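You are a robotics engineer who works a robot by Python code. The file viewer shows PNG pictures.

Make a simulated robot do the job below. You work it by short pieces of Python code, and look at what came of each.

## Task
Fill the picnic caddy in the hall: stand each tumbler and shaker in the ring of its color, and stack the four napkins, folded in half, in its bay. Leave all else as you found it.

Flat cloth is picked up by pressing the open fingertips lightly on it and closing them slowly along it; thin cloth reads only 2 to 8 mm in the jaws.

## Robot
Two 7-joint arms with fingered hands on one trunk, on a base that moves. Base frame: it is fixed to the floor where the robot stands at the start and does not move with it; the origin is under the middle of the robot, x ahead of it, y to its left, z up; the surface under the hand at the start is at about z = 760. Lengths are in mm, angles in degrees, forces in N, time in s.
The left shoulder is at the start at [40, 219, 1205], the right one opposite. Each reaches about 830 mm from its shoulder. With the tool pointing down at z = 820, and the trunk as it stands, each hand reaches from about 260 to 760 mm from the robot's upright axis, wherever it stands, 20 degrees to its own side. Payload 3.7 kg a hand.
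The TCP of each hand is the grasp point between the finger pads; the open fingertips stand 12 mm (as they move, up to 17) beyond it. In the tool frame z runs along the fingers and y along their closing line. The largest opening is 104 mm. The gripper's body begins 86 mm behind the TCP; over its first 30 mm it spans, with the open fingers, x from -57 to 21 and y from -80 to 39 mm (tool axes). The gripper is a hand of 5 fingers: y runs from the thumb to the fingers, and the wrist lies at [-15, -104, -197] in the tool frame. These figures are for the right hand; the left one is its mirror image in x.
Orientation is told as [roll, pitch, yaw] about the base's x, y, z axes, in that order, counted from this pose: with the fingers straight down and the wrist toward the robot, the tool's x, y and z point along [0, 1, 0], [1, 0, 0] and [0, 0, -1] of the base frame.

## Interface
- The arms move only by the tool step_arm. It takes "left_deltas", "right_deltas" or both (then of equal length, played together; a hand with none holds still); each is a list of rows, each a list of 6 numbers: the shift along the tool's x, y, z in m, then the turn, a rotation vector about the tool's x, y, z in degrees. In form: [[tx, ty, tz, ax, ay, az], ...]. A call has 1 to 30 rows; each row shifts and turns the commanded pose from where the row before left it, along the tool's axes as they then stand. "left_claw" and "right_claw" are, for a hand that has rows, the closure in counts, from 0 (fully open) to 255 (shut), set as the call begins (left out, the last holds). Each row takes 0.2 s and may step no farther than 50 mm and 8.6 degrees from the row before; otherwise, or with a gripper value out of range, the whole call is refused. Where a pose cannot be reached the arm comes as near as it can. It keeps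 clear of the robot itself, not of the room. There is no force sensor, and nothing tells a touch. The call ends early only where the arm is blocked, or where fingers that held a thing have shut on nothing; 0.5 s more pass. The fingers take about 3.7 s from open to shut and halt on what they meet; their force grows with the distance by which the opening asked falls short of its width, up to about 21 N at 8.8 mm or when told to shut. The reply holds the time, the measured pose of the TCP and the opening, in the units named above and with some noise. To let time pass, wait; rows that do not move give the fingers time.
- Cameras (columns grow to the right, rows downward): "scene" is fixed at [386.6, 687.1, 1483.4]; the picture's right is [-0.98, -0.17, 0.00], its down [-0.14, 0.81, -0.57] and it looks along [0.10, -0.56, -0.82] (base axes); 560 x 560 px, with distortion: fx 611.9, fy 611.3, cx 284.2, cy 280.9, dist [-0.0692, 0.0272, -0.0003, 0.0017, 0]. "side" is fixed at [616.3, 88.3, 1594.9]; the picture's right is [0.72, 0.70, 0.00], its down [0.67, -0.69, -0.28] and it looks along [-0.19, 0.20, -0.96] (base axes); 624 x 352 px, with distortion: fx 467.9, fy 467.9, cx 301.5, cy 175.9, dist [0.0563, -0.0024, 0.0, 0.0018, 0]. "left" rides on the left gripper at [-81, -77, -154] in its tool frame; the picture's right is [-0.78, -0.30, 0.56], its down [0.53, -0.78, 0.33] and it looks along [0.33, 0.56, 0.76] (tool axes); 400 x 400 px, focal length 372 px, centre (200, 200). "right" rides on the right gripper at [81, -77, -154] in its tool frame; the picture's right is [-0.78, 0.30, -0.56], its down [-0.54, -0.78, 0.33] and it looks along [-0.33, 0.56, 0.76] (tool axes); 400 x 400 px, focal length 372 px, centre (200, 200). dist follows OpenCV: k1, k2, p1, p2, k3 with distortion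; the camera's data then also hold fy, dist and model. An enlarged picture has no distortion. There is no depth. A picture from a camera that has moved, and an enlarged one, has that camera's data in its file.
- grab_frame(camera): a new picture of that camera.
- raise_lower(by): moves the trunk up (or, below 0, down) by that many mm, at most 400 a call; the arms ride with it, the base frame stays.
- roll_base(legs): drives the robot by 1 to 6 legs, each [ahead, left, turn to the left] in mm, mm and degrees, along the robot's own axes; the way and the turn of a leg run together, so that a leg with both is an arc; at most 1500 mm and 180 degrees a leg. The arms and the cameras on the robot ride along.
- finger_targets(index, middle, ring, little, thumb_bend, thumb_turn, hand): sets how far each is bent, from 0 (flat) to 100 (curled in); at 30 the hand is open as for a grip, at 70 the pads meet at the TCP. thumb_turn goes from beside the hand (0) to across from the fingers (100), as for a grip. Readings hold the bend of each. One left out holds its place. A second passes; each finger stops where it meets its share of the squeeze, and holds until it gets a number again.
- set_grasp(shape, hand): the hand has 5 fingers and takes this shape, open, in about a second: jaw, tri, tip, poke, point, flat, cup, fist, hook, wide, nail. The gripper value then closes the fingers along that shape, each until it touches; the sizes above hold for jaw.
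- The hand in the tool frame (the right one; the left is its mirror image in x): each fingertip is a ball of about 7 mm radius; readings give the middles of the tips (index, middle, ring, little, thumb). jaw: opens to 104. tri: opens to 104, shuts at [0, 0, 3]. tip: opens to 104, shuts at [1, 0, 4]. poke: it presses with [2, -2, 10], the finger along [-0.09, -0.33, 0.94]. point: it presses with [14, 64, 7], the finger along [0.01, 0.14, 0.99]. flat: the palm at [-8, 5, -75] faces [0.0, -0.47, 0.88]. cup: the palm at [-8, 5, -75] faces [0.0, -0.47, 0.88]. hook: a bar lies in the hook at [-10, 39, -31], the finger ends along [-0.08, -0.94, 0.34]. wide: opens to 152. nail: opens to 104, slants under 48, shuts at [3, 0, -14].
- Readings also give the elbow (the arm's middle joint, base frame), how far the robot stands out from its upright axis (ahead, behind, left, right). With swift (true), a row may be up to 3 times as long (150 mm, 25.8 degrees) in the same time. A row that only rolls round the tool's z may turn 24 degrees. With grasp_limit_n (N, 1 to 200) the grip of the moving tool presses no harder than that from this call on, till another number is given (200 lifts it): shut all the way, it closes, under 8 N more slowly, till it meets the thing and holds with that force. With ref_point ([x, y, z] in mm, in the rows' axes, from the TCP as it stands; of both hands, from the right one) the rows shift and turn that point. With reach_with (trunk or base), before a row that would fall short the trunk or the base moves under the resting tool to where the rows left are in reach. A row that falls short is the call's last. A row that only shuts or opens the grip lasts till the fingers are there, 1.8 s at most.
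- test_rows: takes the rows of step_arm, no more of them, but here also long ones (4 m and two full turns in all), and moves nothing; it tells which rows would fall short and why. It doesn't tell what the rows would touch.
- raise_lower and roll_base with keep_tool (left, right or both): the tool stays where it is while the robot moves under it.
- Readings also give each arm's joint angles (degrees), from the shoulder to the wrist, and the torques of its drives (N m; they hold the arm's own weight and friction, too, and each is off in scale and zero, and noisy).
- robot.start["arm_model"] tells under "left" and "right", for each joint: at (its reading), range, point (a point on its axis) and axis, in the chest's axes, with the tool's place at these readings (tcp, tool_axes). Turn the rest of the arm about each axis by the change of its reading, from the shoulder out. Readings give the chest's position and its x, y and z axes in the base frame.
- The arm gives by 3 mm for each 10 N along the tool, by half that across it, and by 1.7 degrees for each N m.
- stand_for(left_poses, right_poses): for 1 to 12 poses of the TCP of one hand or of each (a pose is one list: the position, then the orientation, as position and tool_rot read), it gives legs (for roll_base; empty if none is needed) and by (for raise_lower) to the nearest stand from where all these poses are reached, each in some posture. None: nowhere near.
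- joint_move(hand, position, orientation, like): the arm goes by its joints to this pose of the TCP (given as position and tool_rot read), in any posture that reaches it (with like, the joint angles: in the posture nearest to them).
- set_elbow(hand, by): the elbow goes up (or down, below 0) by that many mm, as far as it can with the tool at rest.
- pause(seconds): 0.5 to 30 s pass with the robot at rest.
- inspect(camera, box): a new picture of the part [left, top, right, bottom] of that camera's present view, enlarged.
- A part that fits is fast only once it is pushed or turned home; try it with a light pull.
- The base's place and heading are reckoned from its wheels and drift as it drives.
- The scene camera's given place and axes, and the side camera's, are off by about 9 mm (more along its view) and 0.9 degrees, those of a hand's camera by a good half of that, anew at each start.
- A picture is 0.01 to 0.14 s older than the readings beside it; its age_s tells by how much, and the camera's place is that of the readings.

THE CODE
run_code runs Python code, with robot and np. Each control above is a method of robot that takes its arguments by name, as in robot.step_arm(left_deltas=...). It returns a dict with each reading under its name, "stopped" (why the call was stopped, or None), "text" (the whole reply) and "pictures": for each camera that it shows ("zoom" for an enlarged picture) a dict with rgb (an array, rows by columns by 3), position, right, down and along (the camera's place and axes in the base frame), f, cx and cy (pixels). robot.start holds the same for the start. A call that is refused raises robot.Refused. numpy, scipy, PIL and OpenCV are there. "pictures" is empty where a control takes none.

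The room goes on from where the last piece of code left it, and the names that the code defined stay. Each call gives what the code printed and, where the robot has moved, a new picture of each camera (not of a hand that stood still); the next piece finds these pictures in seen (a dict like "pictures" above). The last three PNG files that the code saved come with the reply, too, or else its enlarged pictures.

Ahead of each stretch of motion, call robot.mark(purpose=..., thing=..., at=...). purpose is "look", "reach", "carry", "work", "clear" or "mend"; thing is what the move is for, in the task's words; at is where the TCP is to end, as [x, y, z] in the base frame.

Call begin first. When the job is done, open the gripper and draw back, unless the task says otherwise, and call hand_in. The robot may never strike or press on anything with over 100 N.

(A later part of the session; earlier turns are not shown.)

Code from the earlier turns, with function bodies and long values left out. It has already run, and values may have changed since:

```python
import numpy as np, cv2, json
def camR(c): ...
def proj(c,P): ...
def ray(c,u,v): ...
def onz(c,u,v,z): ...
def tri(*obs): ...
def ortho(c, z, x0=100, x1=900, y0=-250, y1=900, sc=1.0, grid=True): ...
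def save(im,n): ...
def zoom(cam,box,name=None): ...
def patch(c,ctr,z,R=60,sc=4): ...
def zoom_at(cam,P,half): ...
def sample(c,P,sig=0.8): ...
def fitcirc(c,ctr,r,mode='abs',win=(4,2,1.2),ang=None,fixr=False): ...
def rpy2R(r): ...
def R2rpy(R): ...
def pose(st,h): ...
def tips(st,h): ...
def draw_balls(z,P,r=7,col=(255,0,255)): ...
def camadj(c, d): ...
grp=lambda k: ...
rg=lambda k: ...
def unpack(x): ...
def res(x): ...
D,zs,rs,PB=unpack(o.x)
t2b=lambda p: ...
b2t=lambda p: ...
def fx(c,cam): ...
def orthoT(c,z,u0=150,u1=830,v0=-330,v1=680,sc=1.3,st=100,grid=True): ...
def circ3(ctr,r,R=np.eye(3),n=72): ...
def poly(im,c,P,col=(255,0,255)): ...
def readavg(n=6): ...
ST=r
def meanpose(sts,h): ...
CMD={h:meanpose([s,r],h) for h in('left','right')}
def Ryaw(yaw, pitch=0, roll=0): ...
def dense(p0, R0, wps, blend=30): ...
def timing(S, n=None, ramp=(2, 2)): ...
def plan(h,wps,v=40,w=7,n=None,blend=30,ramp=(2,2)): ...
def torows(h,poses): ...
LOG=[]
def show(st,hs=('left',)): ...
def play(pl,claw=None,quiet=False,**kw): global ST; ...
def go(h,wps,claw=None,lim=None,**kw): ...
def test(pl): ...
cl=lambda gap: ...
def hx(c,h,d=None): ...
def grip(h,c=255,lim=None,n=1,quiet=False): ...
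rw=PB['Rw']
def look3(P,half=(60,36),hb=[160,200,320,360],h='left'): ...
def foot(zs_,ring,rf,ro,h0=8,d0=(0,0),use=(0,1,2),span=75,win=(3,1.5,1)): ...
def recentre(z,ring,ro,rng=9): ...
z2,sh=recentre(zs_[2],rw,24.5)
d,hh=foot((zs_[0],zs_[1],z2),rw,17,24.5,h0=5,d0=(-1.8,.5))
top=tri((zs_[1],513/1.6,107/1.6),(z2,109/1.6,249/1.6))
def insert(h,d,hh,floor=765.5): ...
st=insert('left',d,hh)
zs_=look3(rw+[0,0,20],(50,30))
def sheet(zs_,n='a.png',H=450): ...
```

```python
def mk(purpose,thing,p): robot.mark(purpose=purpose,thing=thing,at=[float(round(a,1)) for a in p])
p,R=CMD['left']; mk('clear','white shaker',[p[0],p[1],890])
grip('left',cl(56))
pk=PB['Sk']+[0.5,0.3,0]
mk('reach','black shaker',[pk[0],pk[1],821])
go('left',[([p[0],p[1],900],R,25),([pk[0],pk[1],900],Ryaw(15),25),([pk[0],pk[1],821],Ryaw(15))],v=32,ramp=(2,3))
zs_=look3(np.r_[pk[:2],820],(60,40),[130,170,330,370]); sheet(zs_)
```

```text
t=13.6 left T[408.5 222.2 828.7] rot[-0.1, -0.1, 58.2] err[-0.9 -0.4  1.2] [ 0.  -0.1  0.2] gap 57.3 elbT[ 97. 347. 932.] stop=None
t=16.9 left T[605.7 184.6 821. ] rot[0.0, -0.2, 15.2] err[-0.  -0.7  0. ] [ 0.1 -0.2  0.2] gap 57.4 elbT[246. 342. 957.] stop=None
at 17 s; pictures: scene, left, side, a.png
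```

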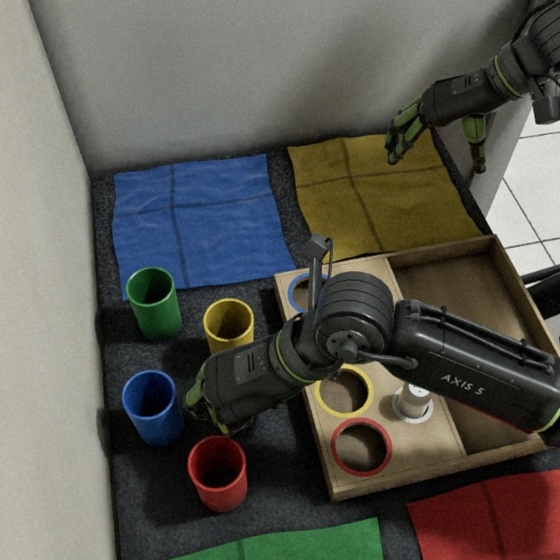

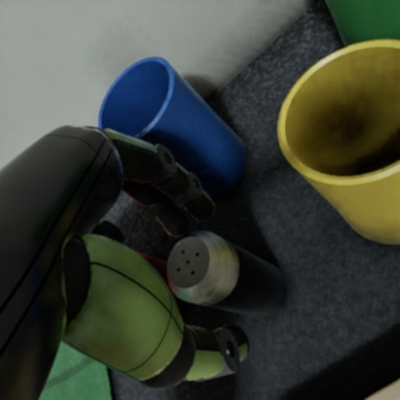

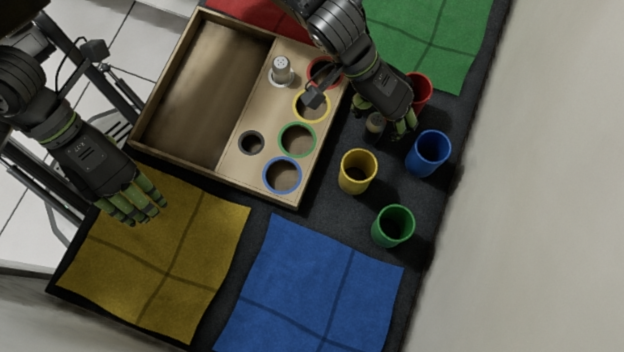

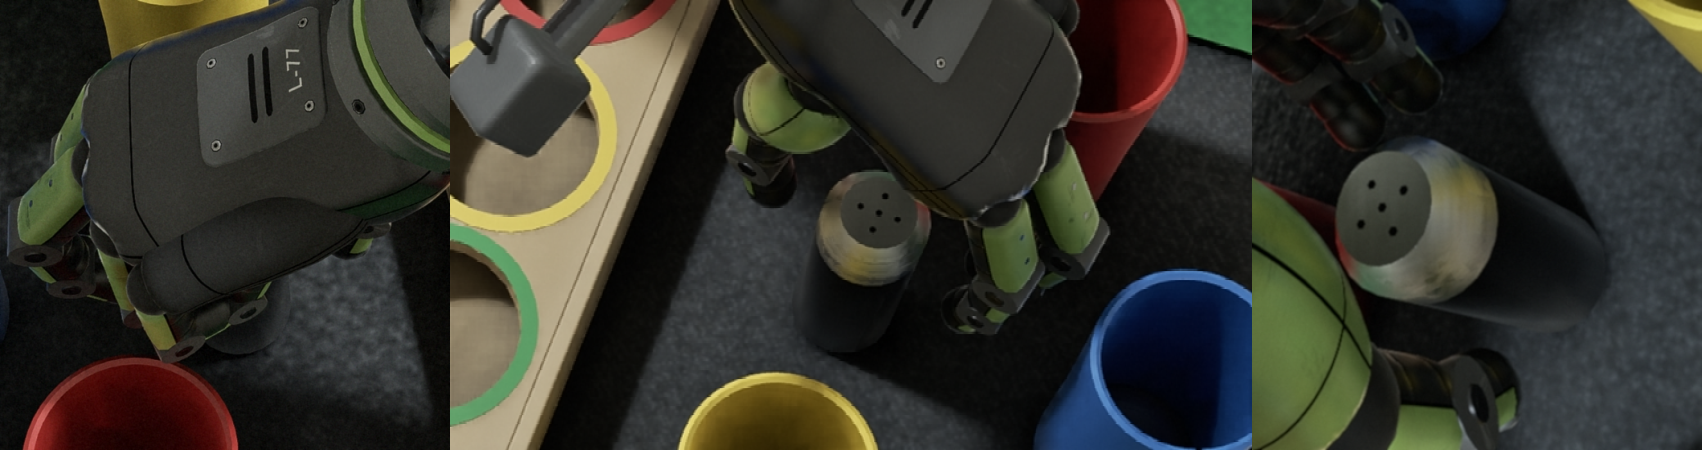

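```python
st=grip('left',255,10); print(st['left_fingertips'])
rk=PB['Rk']; q=rk+[1.2,0,0]
mk('carry','black shaker',[rk[0],rk[1],829])
go('left',[([pk[0],pk[1],890],None,25),([q[0],q[1],890],Ryaw(35),20),([q[0],q[1],866],None)],v=30)
zs_=list(look3(rk+[0,0,20],(50,30))); zs_[2],sh=recentre(zs_[2],rk,24.5); print(sh)
d,hh=foot(zs_,rk,17,24.5,h0=7)
```

```text
t=19.0 left T[605.6 184.9 821.3] rot[0.0, -0.2, 15.2] err[-0.1 -0.5  0.3] [ 0.1 -0.2  0.2] gap 22.6 elbT[246. 342. 957.] stop=None
[[-9.1, 17.9, 5.8], [9.3, 16.9, 4.6], [25.1, -7.3, -59.9], [36.2, -8.1, -64.7], [0.5, -25.4, 3.0]]
t=21.9 left T[408.7  79.  866.9] rot[0.2, 0.0, 34.9] err[-0.5 -0.2  0.9] [ 0.2  0.1 -0.1] gap 22.5 elbT[185. 291. 911.] stop=None
[-2.25 -2.25  0.  ]
0 ring [ 0.  -0.3] 74 foot [-1.2 -0.7  7. ] 46
1 ring [-0.1 -0.5] 69 foot [-1.3 -0.2  7. ] 51
2 ring [0.1 0.4] 74 foot [-1.  -0.2  7. ] 50
offset [-1.12 -0.37] height 7.5 res [ 0.05  0.02 -0.02 -0.07 -0.04  0.05  0.05]
at 22 s; pictures: scene, left, side, foot.png
```

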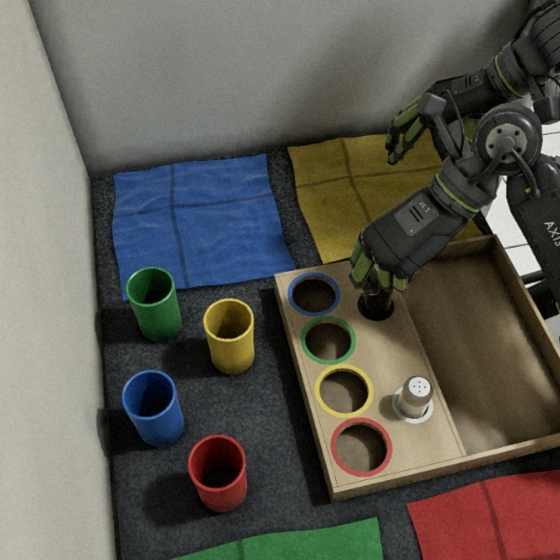

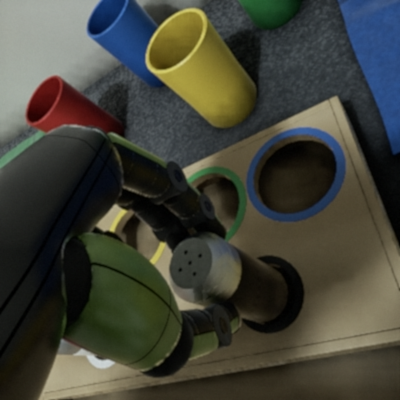

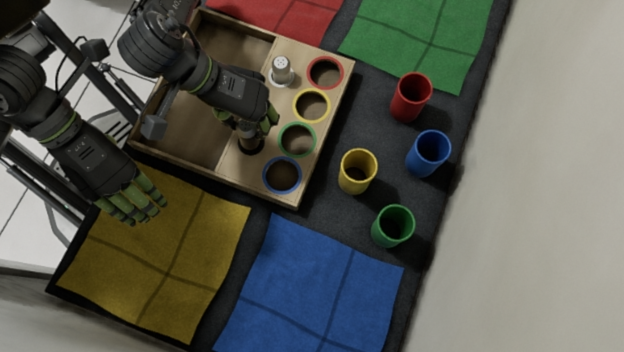

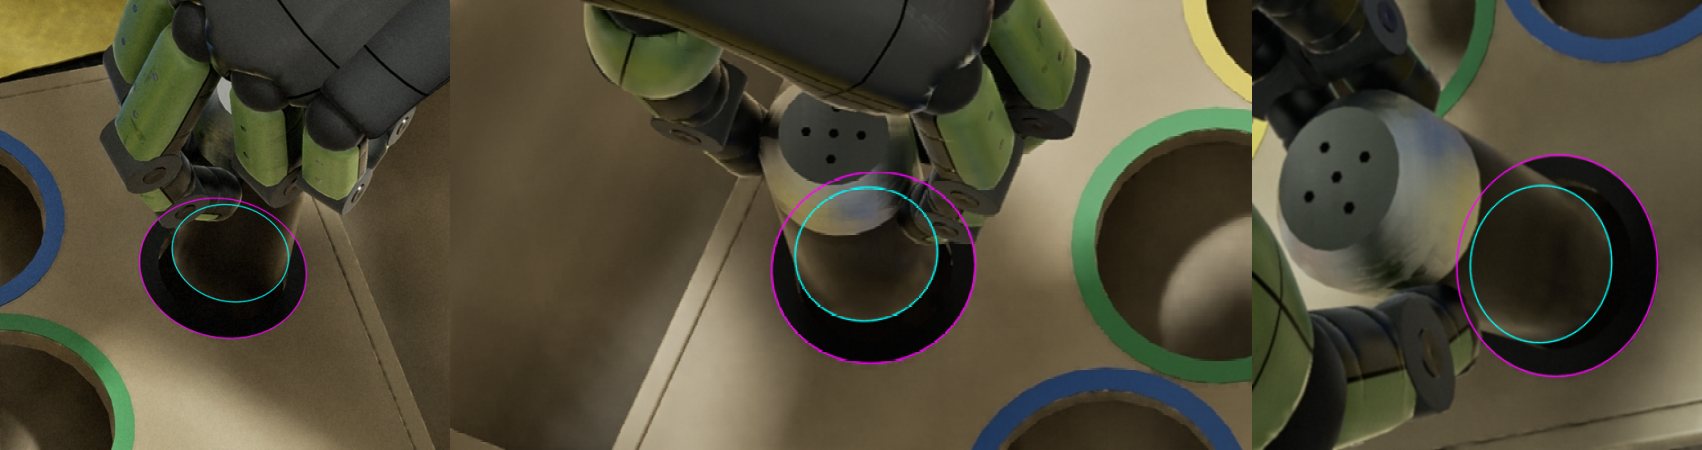

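```python
st=insert('left',d*0.8,hh,floor=766.8); print(st['left_fingertips'],st['left_joint torques'],LOG[-2]['left_joint torques'])
zs_=look3(rk+[0,0,20],(50,30)); sheet(zs_)
```

```text
t=24.6 left T[409.7  78.7 829.5] rot[0.1, -0.1, 35.0] err[-0.5 -0.4  1.4] [ 0.1 -0.   0. ] gap 22.8 elbT[165. 302. 911.] stop=None
[[-10.5, 18.1, 4.9], [9.3, 16.9, 4.6], [25.0, -4.4, -65.0], [37.6, -6.6, -70.1], [-0.2, -24.2, 3.3]] [4.68, 1.74, 2.58, 3.76, -0.44, 0.24, -0.13] [5.58, 1.58, 2.67, 4.14, -0.8, 0.36, -0.06]
at 25 s; pictures: scene, left, side, a.png
```

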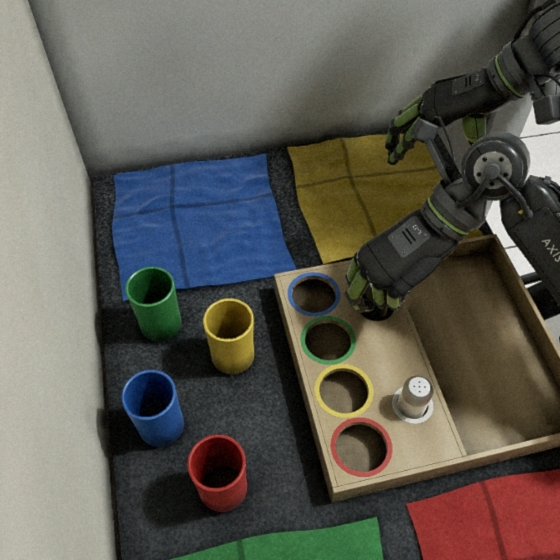

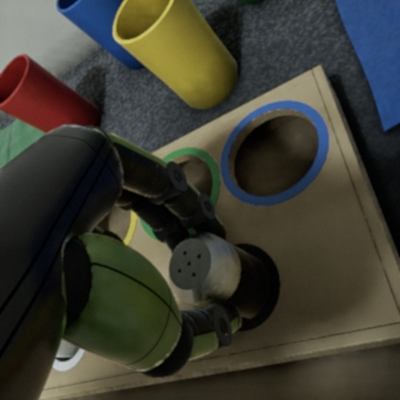

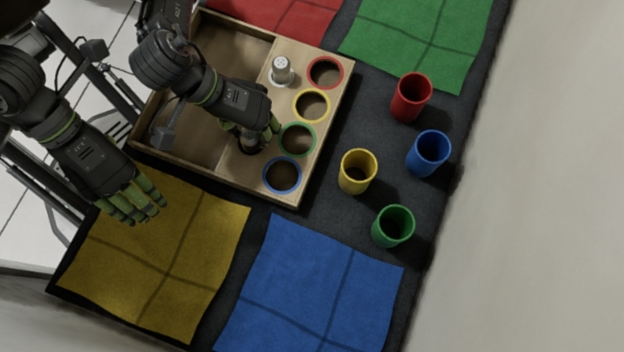

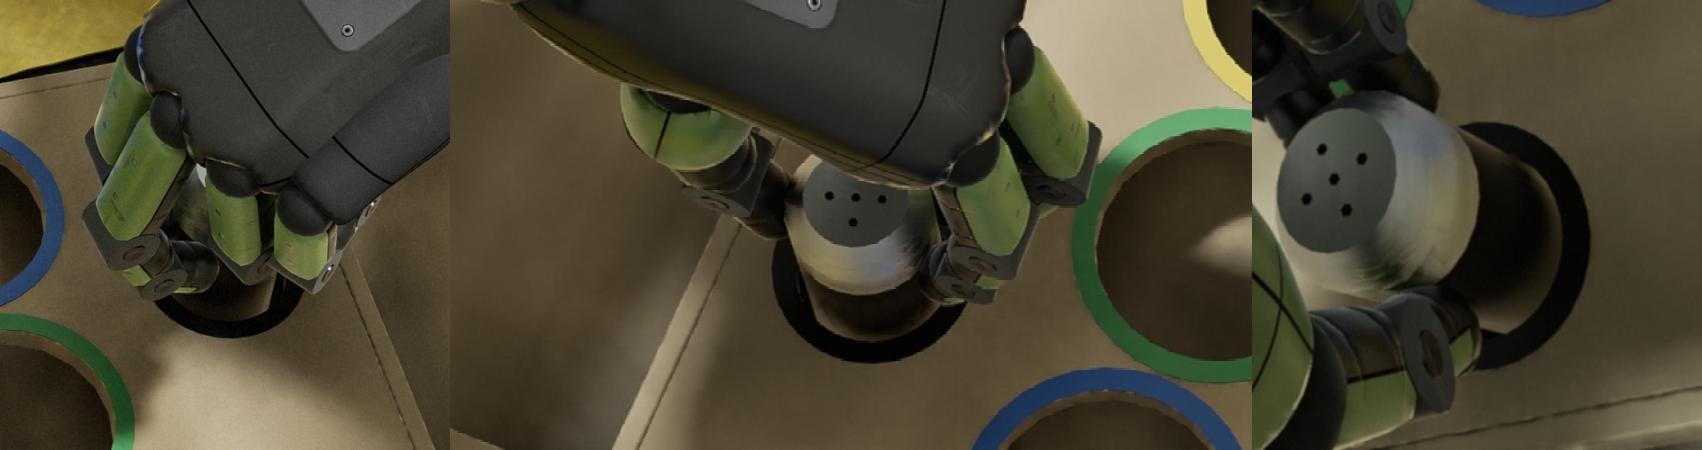

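```python
p,R=CMD['left']; mk('clear','black shaker',[p[0],p[1],900])
grip('left',cl(54))
pt=PB['Tb']+[0.5,0.3,0]
mk('reach','blue tumbler',[pt[0],pt[1],836])
pl=plan('left',[([p[0],p[1],905],R,25),([pt[0],pt[1],905],Ryaw(65),20),([pt[0],pt[1],875],Ryaw(65))],v=36)
print(test({'left':pl+[(np.r_[pt[:2],836],Ryaw(65))]}))
play({'left':pl},{'left':cl(80)})
def chk(P,r,h='left',box=[100,100,400,400]):
    z=hx(zoom(h,box),h); im=draw_balls(z,tips(ST,h)[[0,1,4]]); poly(im,z,circ3(P,r))
    z2=fx(zoom_at('side',ST[h+'_position'],45),'side'); im2=draw_balls(z2,tips(ST,h)[[0,1,4]]); poly(im2,z2,circ3(P,r))
    sheet([{'rgb':im},{'rgb':im2}],H=600)
chk(PB['Tb'],30)
```

```text
t=26.1 left T[409.6  78.3 828.4] rot[0.1, 0.0, 34.9] err[-0.5 -0.8  0.3] [ 0.1  0.1 -0.1] gap 54.4 elbT[164. 301. 911.] stop=None
every row is in reach
left fingertips at the last pose, as now bent (base frame): [[608.0, 457.0, 833.0], [593.0, 465.0, 833.0], [560.0, 435.0, 893.0], [550.0, 438.0, 900.0], [571.0, 399.0, 834.0]]
t=29.9 left T[707.5 167.5 875.8] rot[-0.1, 0.0, 64.8] err[-0.5 -0.   0.8] [-0.  -0.1 -0.2] gap 81.8 elbT[350. 187. 983.] stop=None
at 30 s; pictures: scene, left, side, a.png
```

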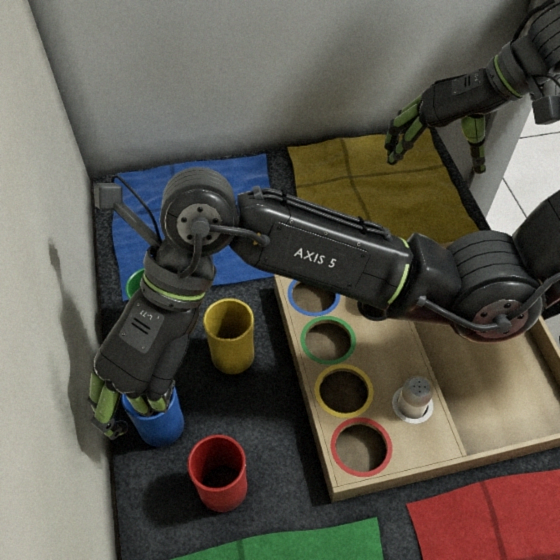

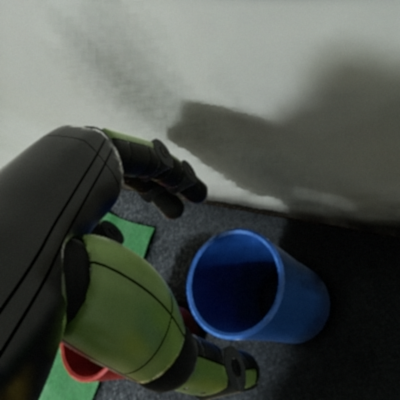

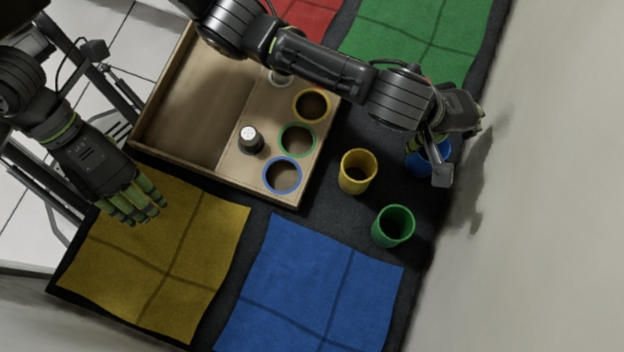

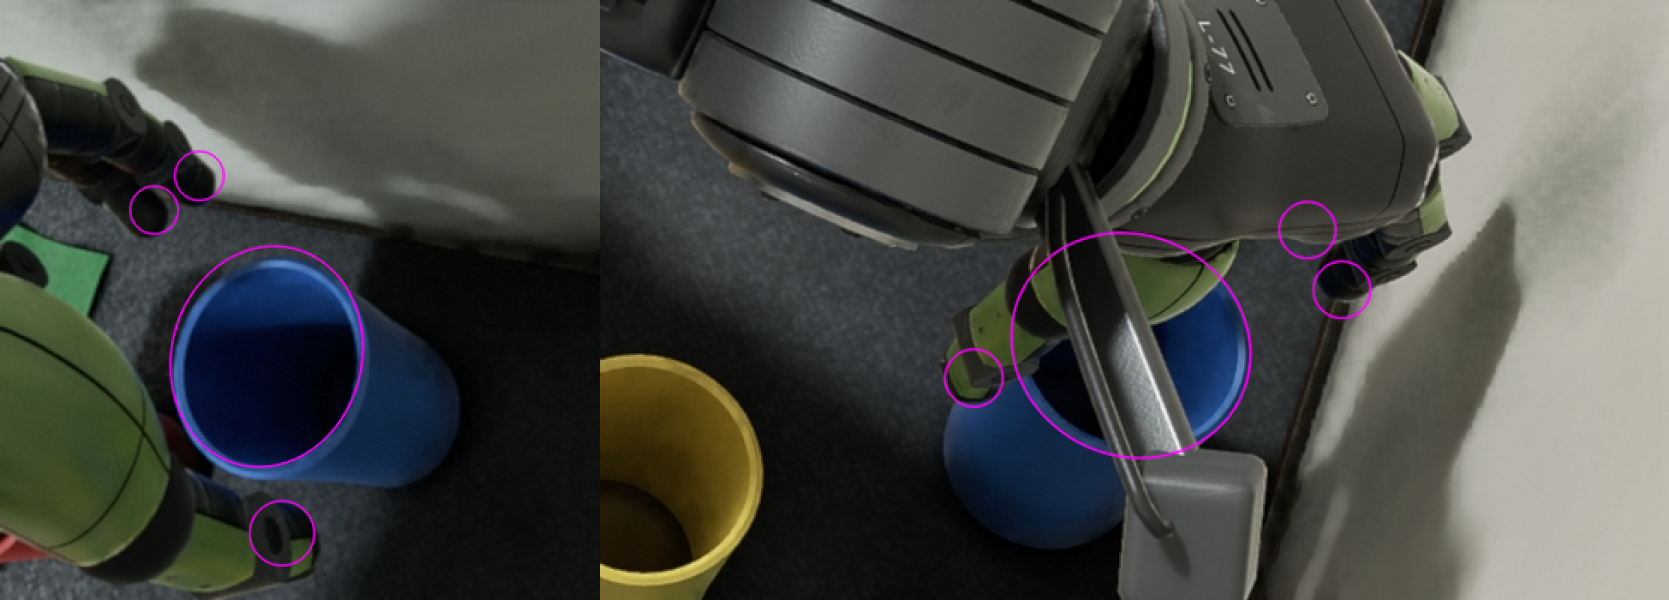

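```python
R=CMD['left'][1]; g=np.r_[pt[:2],836]-2*R[:,1]
mk('reach','blue tumbler',g)
go('left',[(g,None)],v=18)
st=grip('left',255,10); print(st['left_fingertips'])
assert 48<st['left_finger_gap']<62
def carryT(name,g,key,yaw,zc=955,dq=(0,0,0)):
    rg_=PB[key]; q=rg_+dq
    mk('carry',name,[q[0],q[1],843])
    go('left',[([g[0],g[1],zc],None,30),([q[0],q[1],zc],Ryaw(yaw),30),([q[0],q[1],882],None)],v=34,ramp=(2,3))
    zs_=list(look3(rg_+[0,0,20],(60,38),[150,170,370,390])); zs_[2],sh=recentre(zs_[2],rg_,35.5); print(sh)
    return zs_
zs_=carryT('blue tumbler',g,'Rb',38,dq=[1,0,0])
d,hh=foot(zs_,PB['Rb'],27,35.5,h0=8)
```

```text
t=31.2 left T[705.9 165.8 836.2] rot[-0.1, 0.1, 64.8] err[-0.6 -0.4  0.2] [-0.1 -0.  -0.2] gap 81.8 elbT[340. 186. 973.] stop=None
t=33.3 left T[705.9 165.8 836.2] rot[-0.1, 0.1, 64.8] err[-0.6 -0.4  0.2] [-0.1 -0.  -0.2] gap 50.1 elbT[340. 186. 973.] stop=None
[[-8.7, 30.7, 3.6], [8.0, 28.7, 4.1], [24.0, -6.5, -61.3], [35.8, -8.0, -67.3], [0.0, -37.3, 2.2]]
t=36.7 left T[483.1  43.2 882.3] rot[0.1, -0.1, 38.3] err[-1.1 -0.1  0.3] [ 0.1 -0.   0.3] gap 50.0 elbT[190. 158. 895.] stop=None
[-1.5  -2.25  0.  ]
0 ring [-0.1 -0.4] 74 foot [-2.2  0.5  8. ] 45
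1 ring [-0.3 -0.6] 71 foot [-1.6  0.2  8. ] 38
2 ring [0.  0.2] 69 foot [-1.9 -0.1  8. ] 36
offset [-1.92  0.18] height 7.4 res [ 0.23  0.07 -0.15 -0.13 -0.08  0.07 -0.06]
at 37 s; pictures: scene, left, side, foot.png
```

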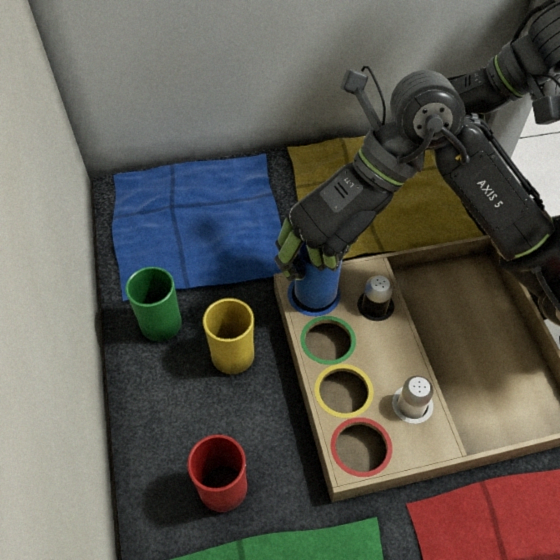

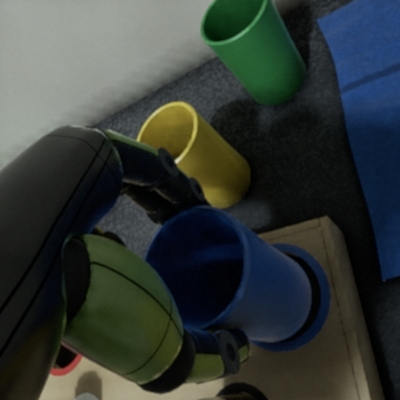

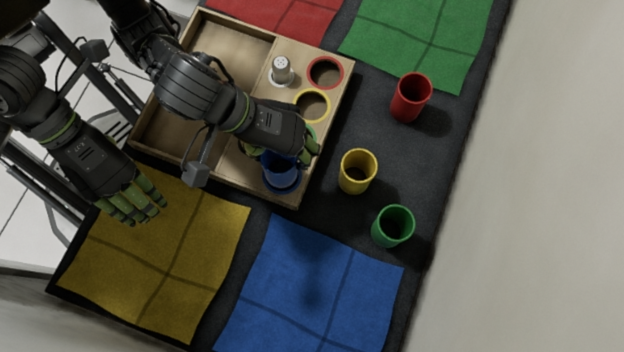

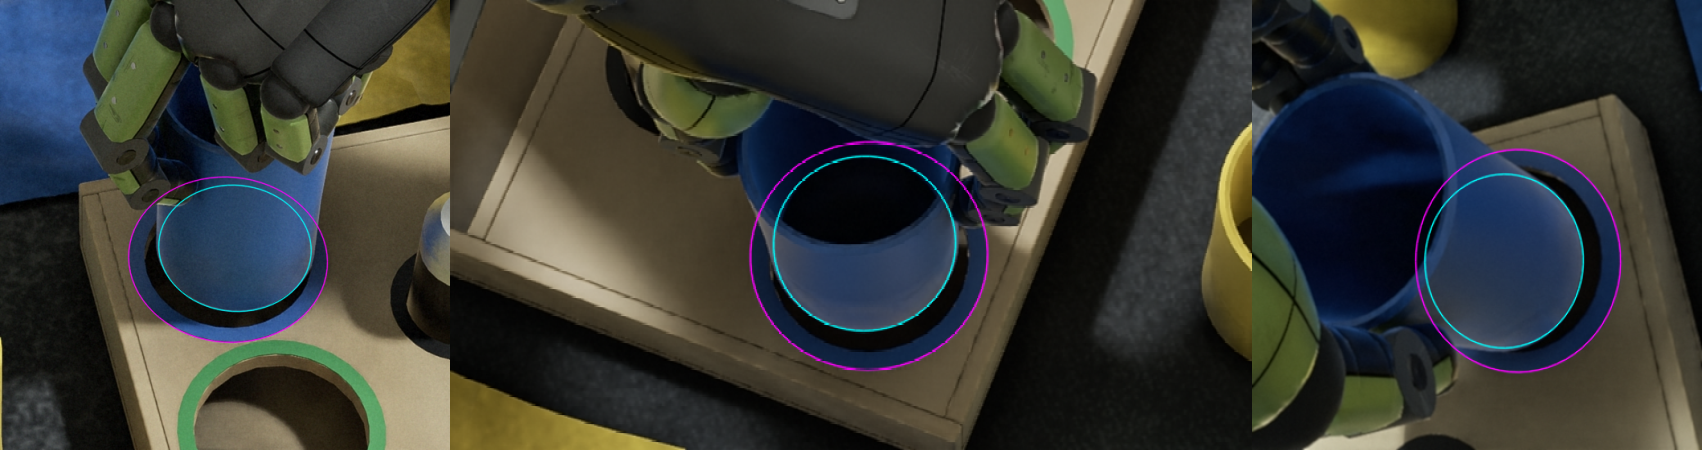

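```python
st=insert('left',d*0.85,hh,floor=766.8); print(st['left_fingertips'],st['left_joint torques'],LOG[-2]['left_joint torques'])
zs_=look3(PB['Rb']+[0,0,20],(60,38),[150,170,370,390]); sheet(zs_)
```

```text
t=39.1 left T[484.7  41.9 845.1] rot[0.1, -0.1, 37.8] err[-0.9 -0.5  0.9] [ 0.1 -0.  -0.2] gap 49.9 elbT[197. 204. 896.] stop=None
[[-8.7, 30.7, 3.6], [8.3, 29.5, 4.3], [24.8, -4.0, -66.1], [36.9, -4.9, -71.1], [0.0, -37.3, 2.2]] [8.76, 0.14, 2.21, 5.02, -0.56, 0.52, -0.05] [8.48, -1.07, 0.89, 5.06, -0.6, 0.74, -0.07]
at 39 s; pictures: scene, left, side, a.png
```

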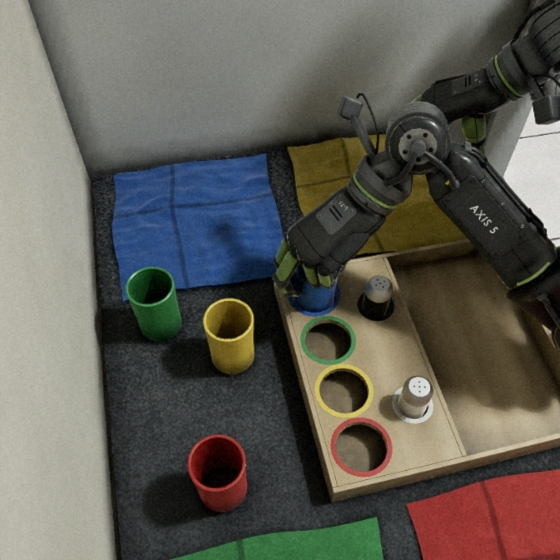

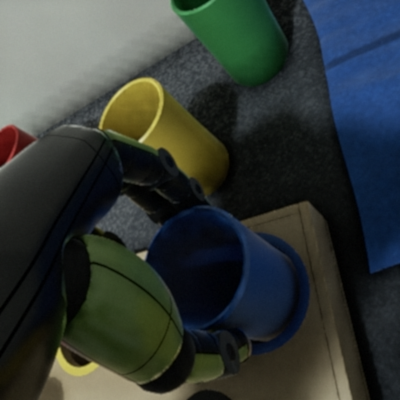

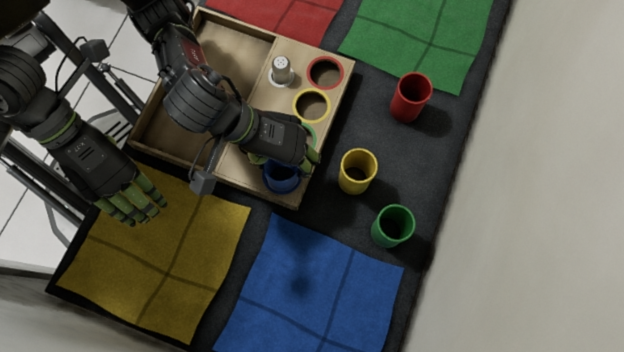

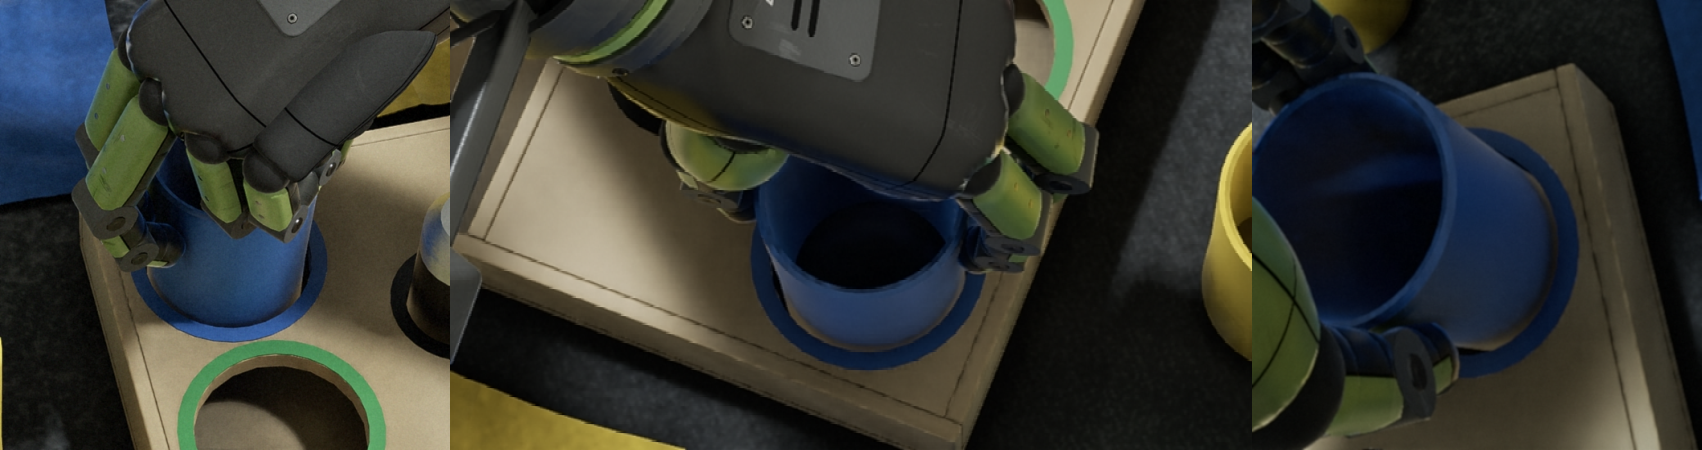

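```python
def next_T(prev,name,key,yaw,off=(-0.5,-1.0,0)):
    p,R=CMD['left']; mk('clear',prev,[p[0],p[1],900])
    grip('left',cl(80))
    g=np.r_[PB[key][:2],836]+off
    mk('reach',name,g)
    go('left',[([p[0],p[1],905],R,22),([g[0],g[1],905],Ryaw(yaw),22),(g,Ryaw(yaw))],v=34,ramp=(2,3))
    chk(PB[key],30); return g
g=next_T('blue tumbler','green tumbler','Tg',30)
```

```text
t=40.6 left T[484.7  41.8 845.4] rot[0.1, 0.0, 37.9] err[-0.9 -0.6  1.2] [ 0.1  0.1 -0.1] gap 80.7 elbT[197. 204. 896.] stop=None
t=43.4 left T[689.6  20.8 836.7] rot[-0.2, -0.1, 30.2] err[-0.3 -0.6  0.7] [-0.1 -0.2  0.2] gap 80.7 elbT[332. 162. 967.] stop=None
at 43 s; pictures: scene, left, side, a.png
```

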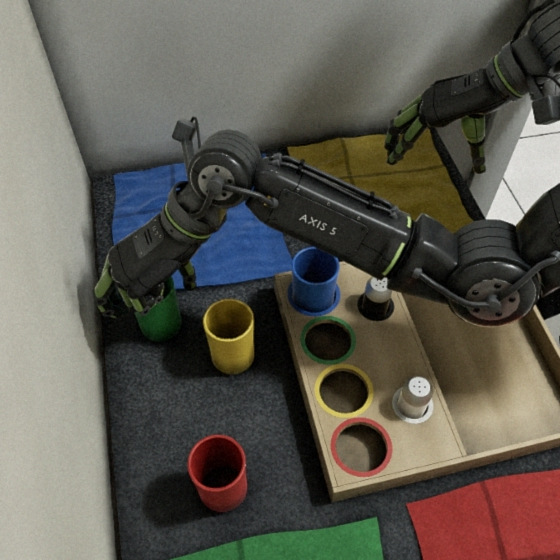

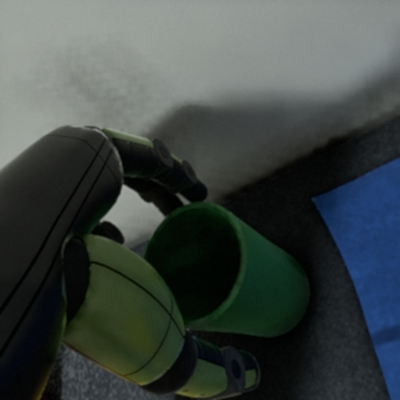

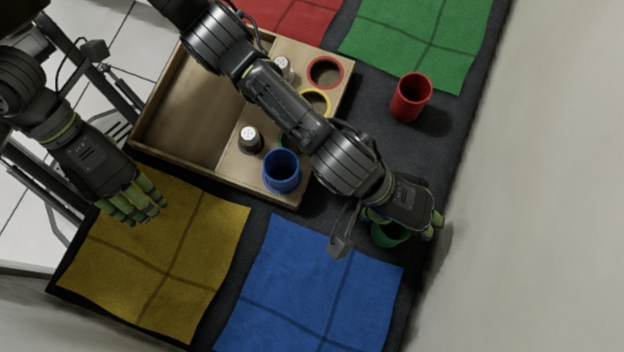

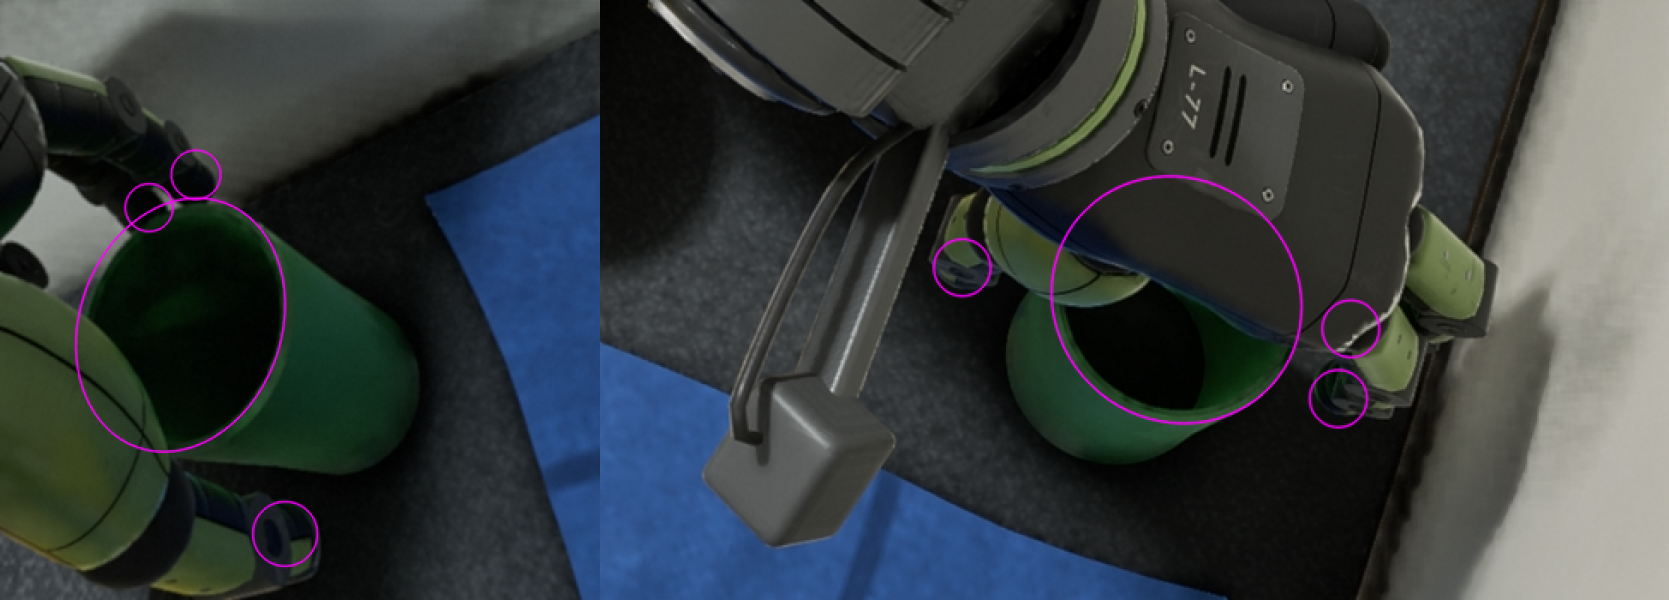

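```python
st=grip('left',255,10); print(st['left_fingertips']); assert 46<st['left_finger_gap']<62
zs_=carryT('green tumbler',g,'Rg',11,dq=[1.8,-0.3,0])
d,hh=foot(zs_,PB['Rg'],27,35.5,h0=8)
```

```text
t=45.5 left T[689.5  21.  837. ] rot[-0.2, -0.2, 30.2] err[-0.4 -0.5  1. ] [-0.1 -0.3  0.2] gap 50.3 elbT[332. 163. 967.] stop=None
[[-8.6, 32.5, 3.8], [9.0, 30.7, 4.0], [25.0, -6.9, -62.0], [36.5, -6.1, -66.8], [0.3, -34.3, 2.6]]
t=48.8 left T[484.2 114.2 883.4] rot[0.0, -0.2, 11.0] err[-0.6 -0.5  1.4] [ 0.  -0.2  0. ] gap 50.0 elbT[188. 287. 911.] stop=None
[-0.75 -1.5   0.  ]
0 ring [-0.  -0.4] 71 foot [0.3 0.6 8. ] 38
1 ring [-0.1 -0.6] 54 foot [0.4 1.2 8. ] 36
2 ring [0.1 0.2] 68 foot [0.  1.1 8. ] 29
offset [0.24 0.93] height 8.4 res [-0.07  0.15 -0.21 -0.13  0.28 -0.02  0.04]
at 49 s; pictures: scene, left, side, foot.png
```

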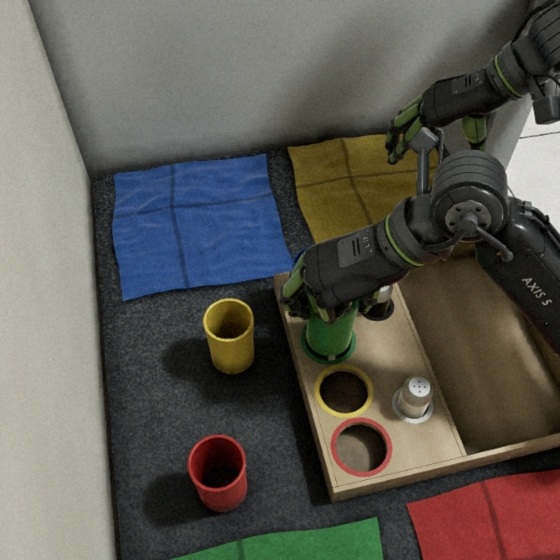

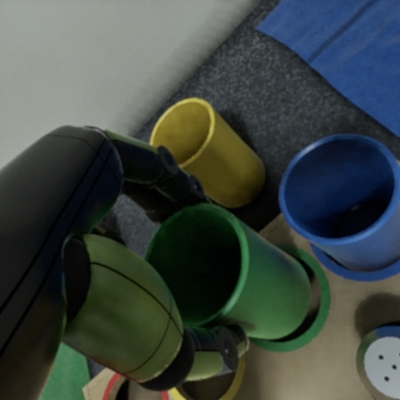

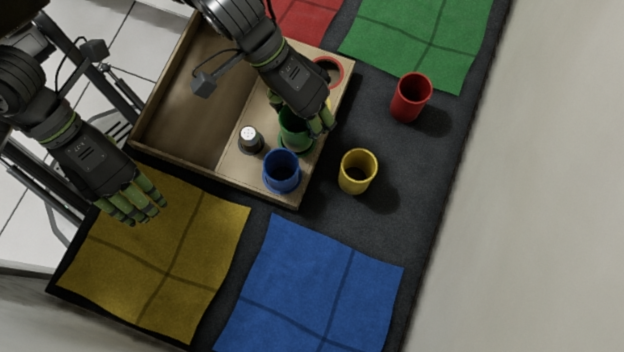

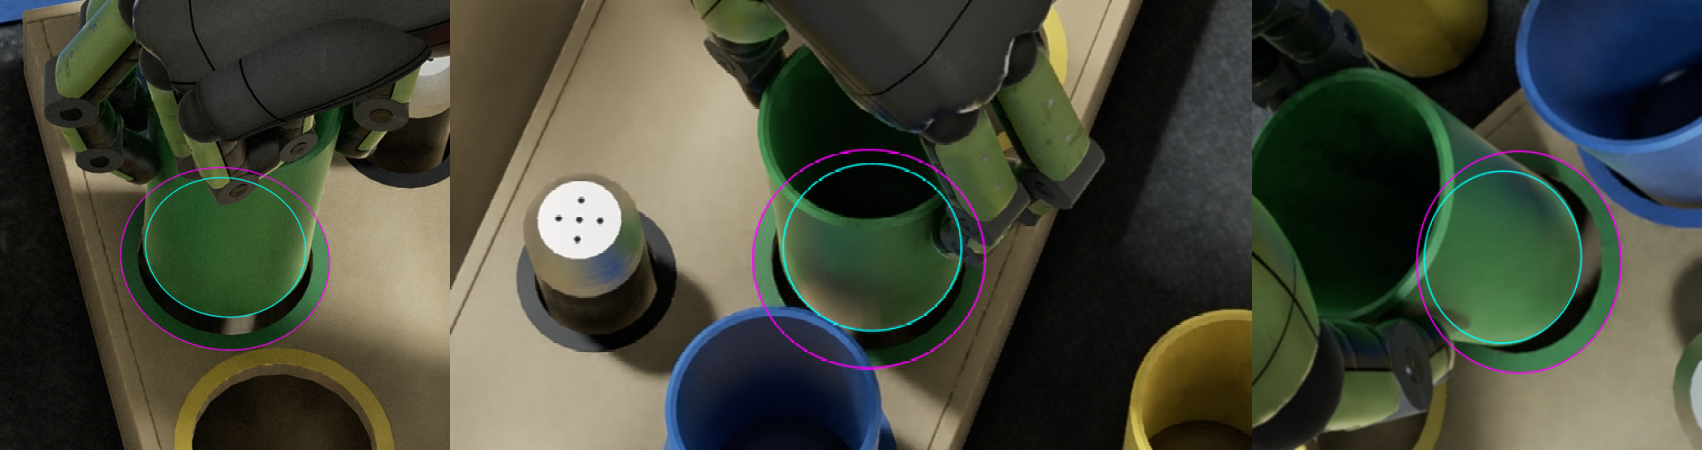

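```python
def seat(d,hh):
    st=insert('left',d*0.85,hh,floor=766.8); e=st['left_position'][2]-CMD['left'][0][2]
    print(st['left_fingertips'],st['left_joint torques'],LOG[-2]['left_joint torques']); assert e<3.5,e
seat(d,hh)
g=next_T('green tumbler','yellow tumbler','Ty',25,off=(0,-.5,0))
```

```text
t=51.1 left T[483.7 113.7 845.2] rot[0.0, -0.2, 11.1] err[-0.6 -0.4  2. ] [ 0.  -0.2  0.1] gap 49.8 elbT[164. 289. 907.] stop=None
[[-8.6, 32.5, 3.8], [9.0, 30.7, 4.0], [25.2, -4.9, -66.1], [37.7, -5.7, -69.6], [-1.1, -34.9, 2.8]] [4.85, 2.94, 2.8, 4.4, -0.25, 0.49, -0.09] [6.73, 3.27, 3.3, 4.89, -0.34, 0.69, -0.06]
t=53.2 left T[484.  113.3 843.7] rot[0.0, -0.1, 11.1] err[-0.3 -0.7  0.5] [ 0.  -0.1  0.1] gap 81.0 elbT[164. 289. 907.] stop=None
t=55.8 left T[603.9  90.4 836.1] rot[-0.1, -0.2, 25.1] err[ 0.4 -0.5  0.1] [-0.  -0.2  0.1] gap 80.6 elbT[258. 228. 921.] stop=None
at 56 s; pictures: scene, left, side, a.png
```

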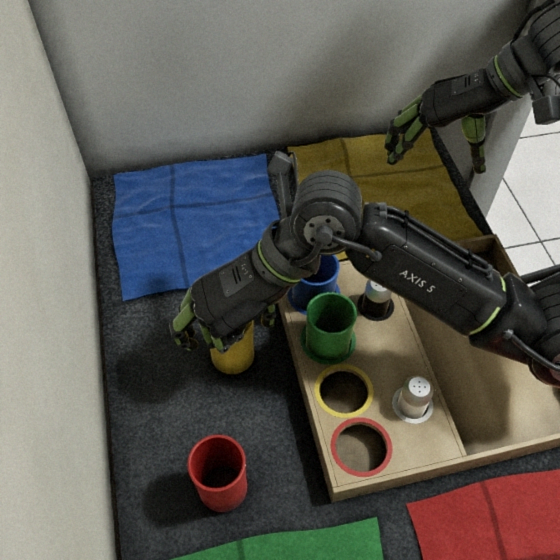

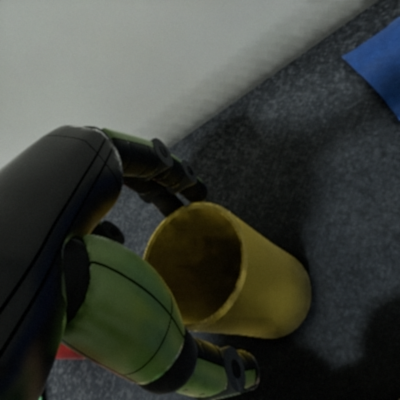

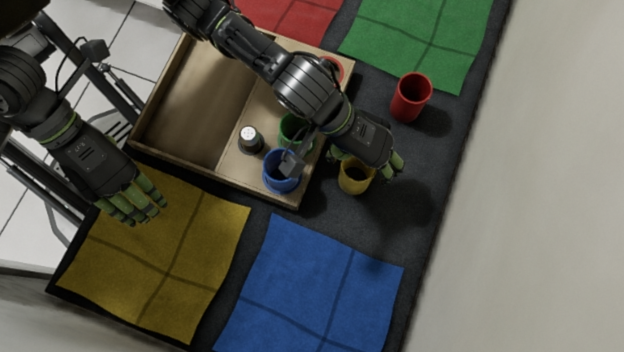

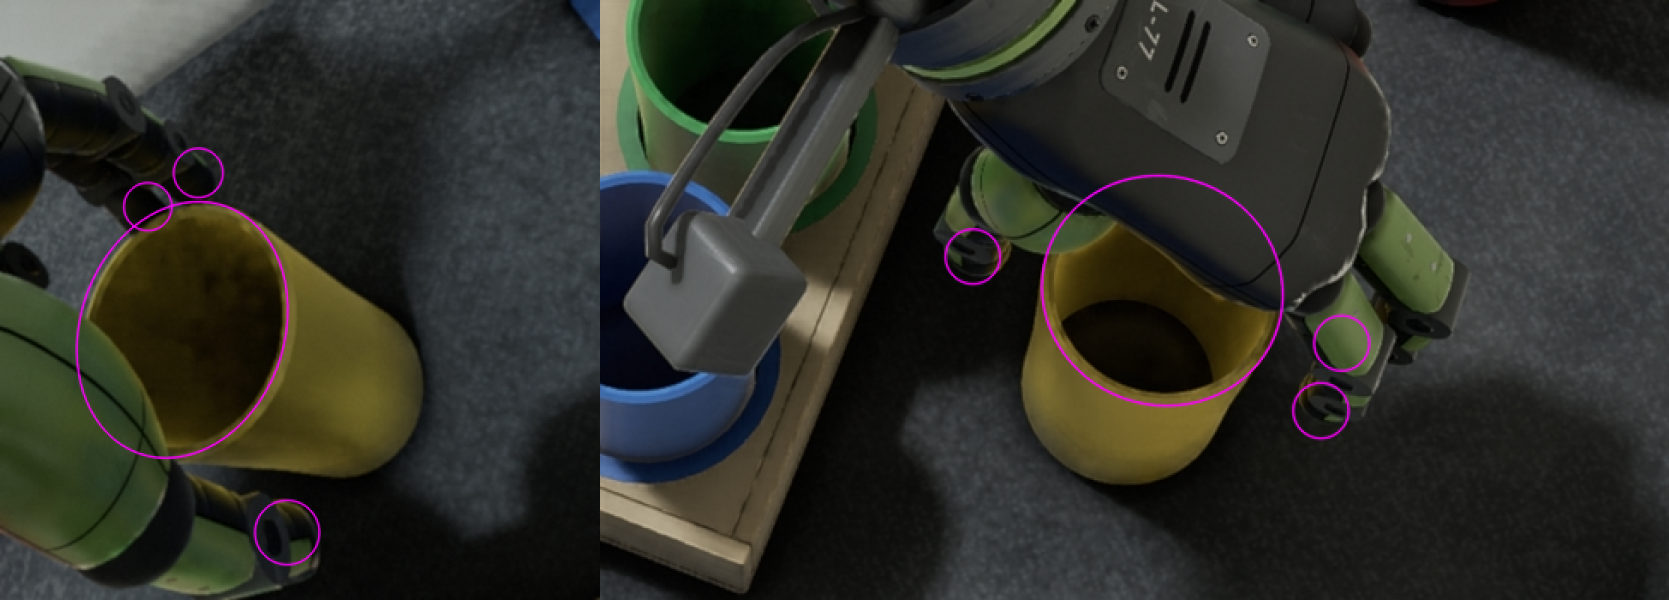

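```python
st=grip('left',255,10); print(st['left_fingertips']); assert 46<st['left_finger_gap']<62
zs_=carryT('yellow tumbler',g,'Ry',35,dq=[1.3,-0.6,0])
d,hh=foot(zs_,PB['Ry'],27,35.5,h0=8)
```

```text
t=57.7 left T[604.   90.5 836.1] rot[-0.1, -0.2, 25.1] err[ 0.4 -0.4  0.1] [-0.  -0.2  0.1] gap 50.0 elbT[258. 229. 921.] stop=None
[[-9.4, 31.4, 3.8], [8.8, 29.9, 4.4], [25.1, -7.6, -60.3], [36.0, -8.0, -65.4], [-0.3, -36.5, 3.4]]
t=60.6 left T[483.2 186.4 882.6] rot[0.0, -0.1, 35.0] err[-1.  -0.3  0.6] [ 0.1 -0.1  0. ] gap 49.6 elbT[166. 283. 906.] stop=None
[3.75 6.75 0.  ]
0 ring [ 0.  -0.6] 69 foot [-0.7 -1.1  8. ] 40
1 ring [-0.1 -0.4] 53 foot [-0.3  0.5  8. ] 33
2 ring [-0.  -0.1] 28 foot [ 0.3 -1.3  8. ] 22
offset [-0.17 -0.71] height 8.6 res [ 0.46  0.12 -0.07 -1.01 -0.39  0.89  0.06]
at 61 s; pictures: scene, left, side, foot.png
```

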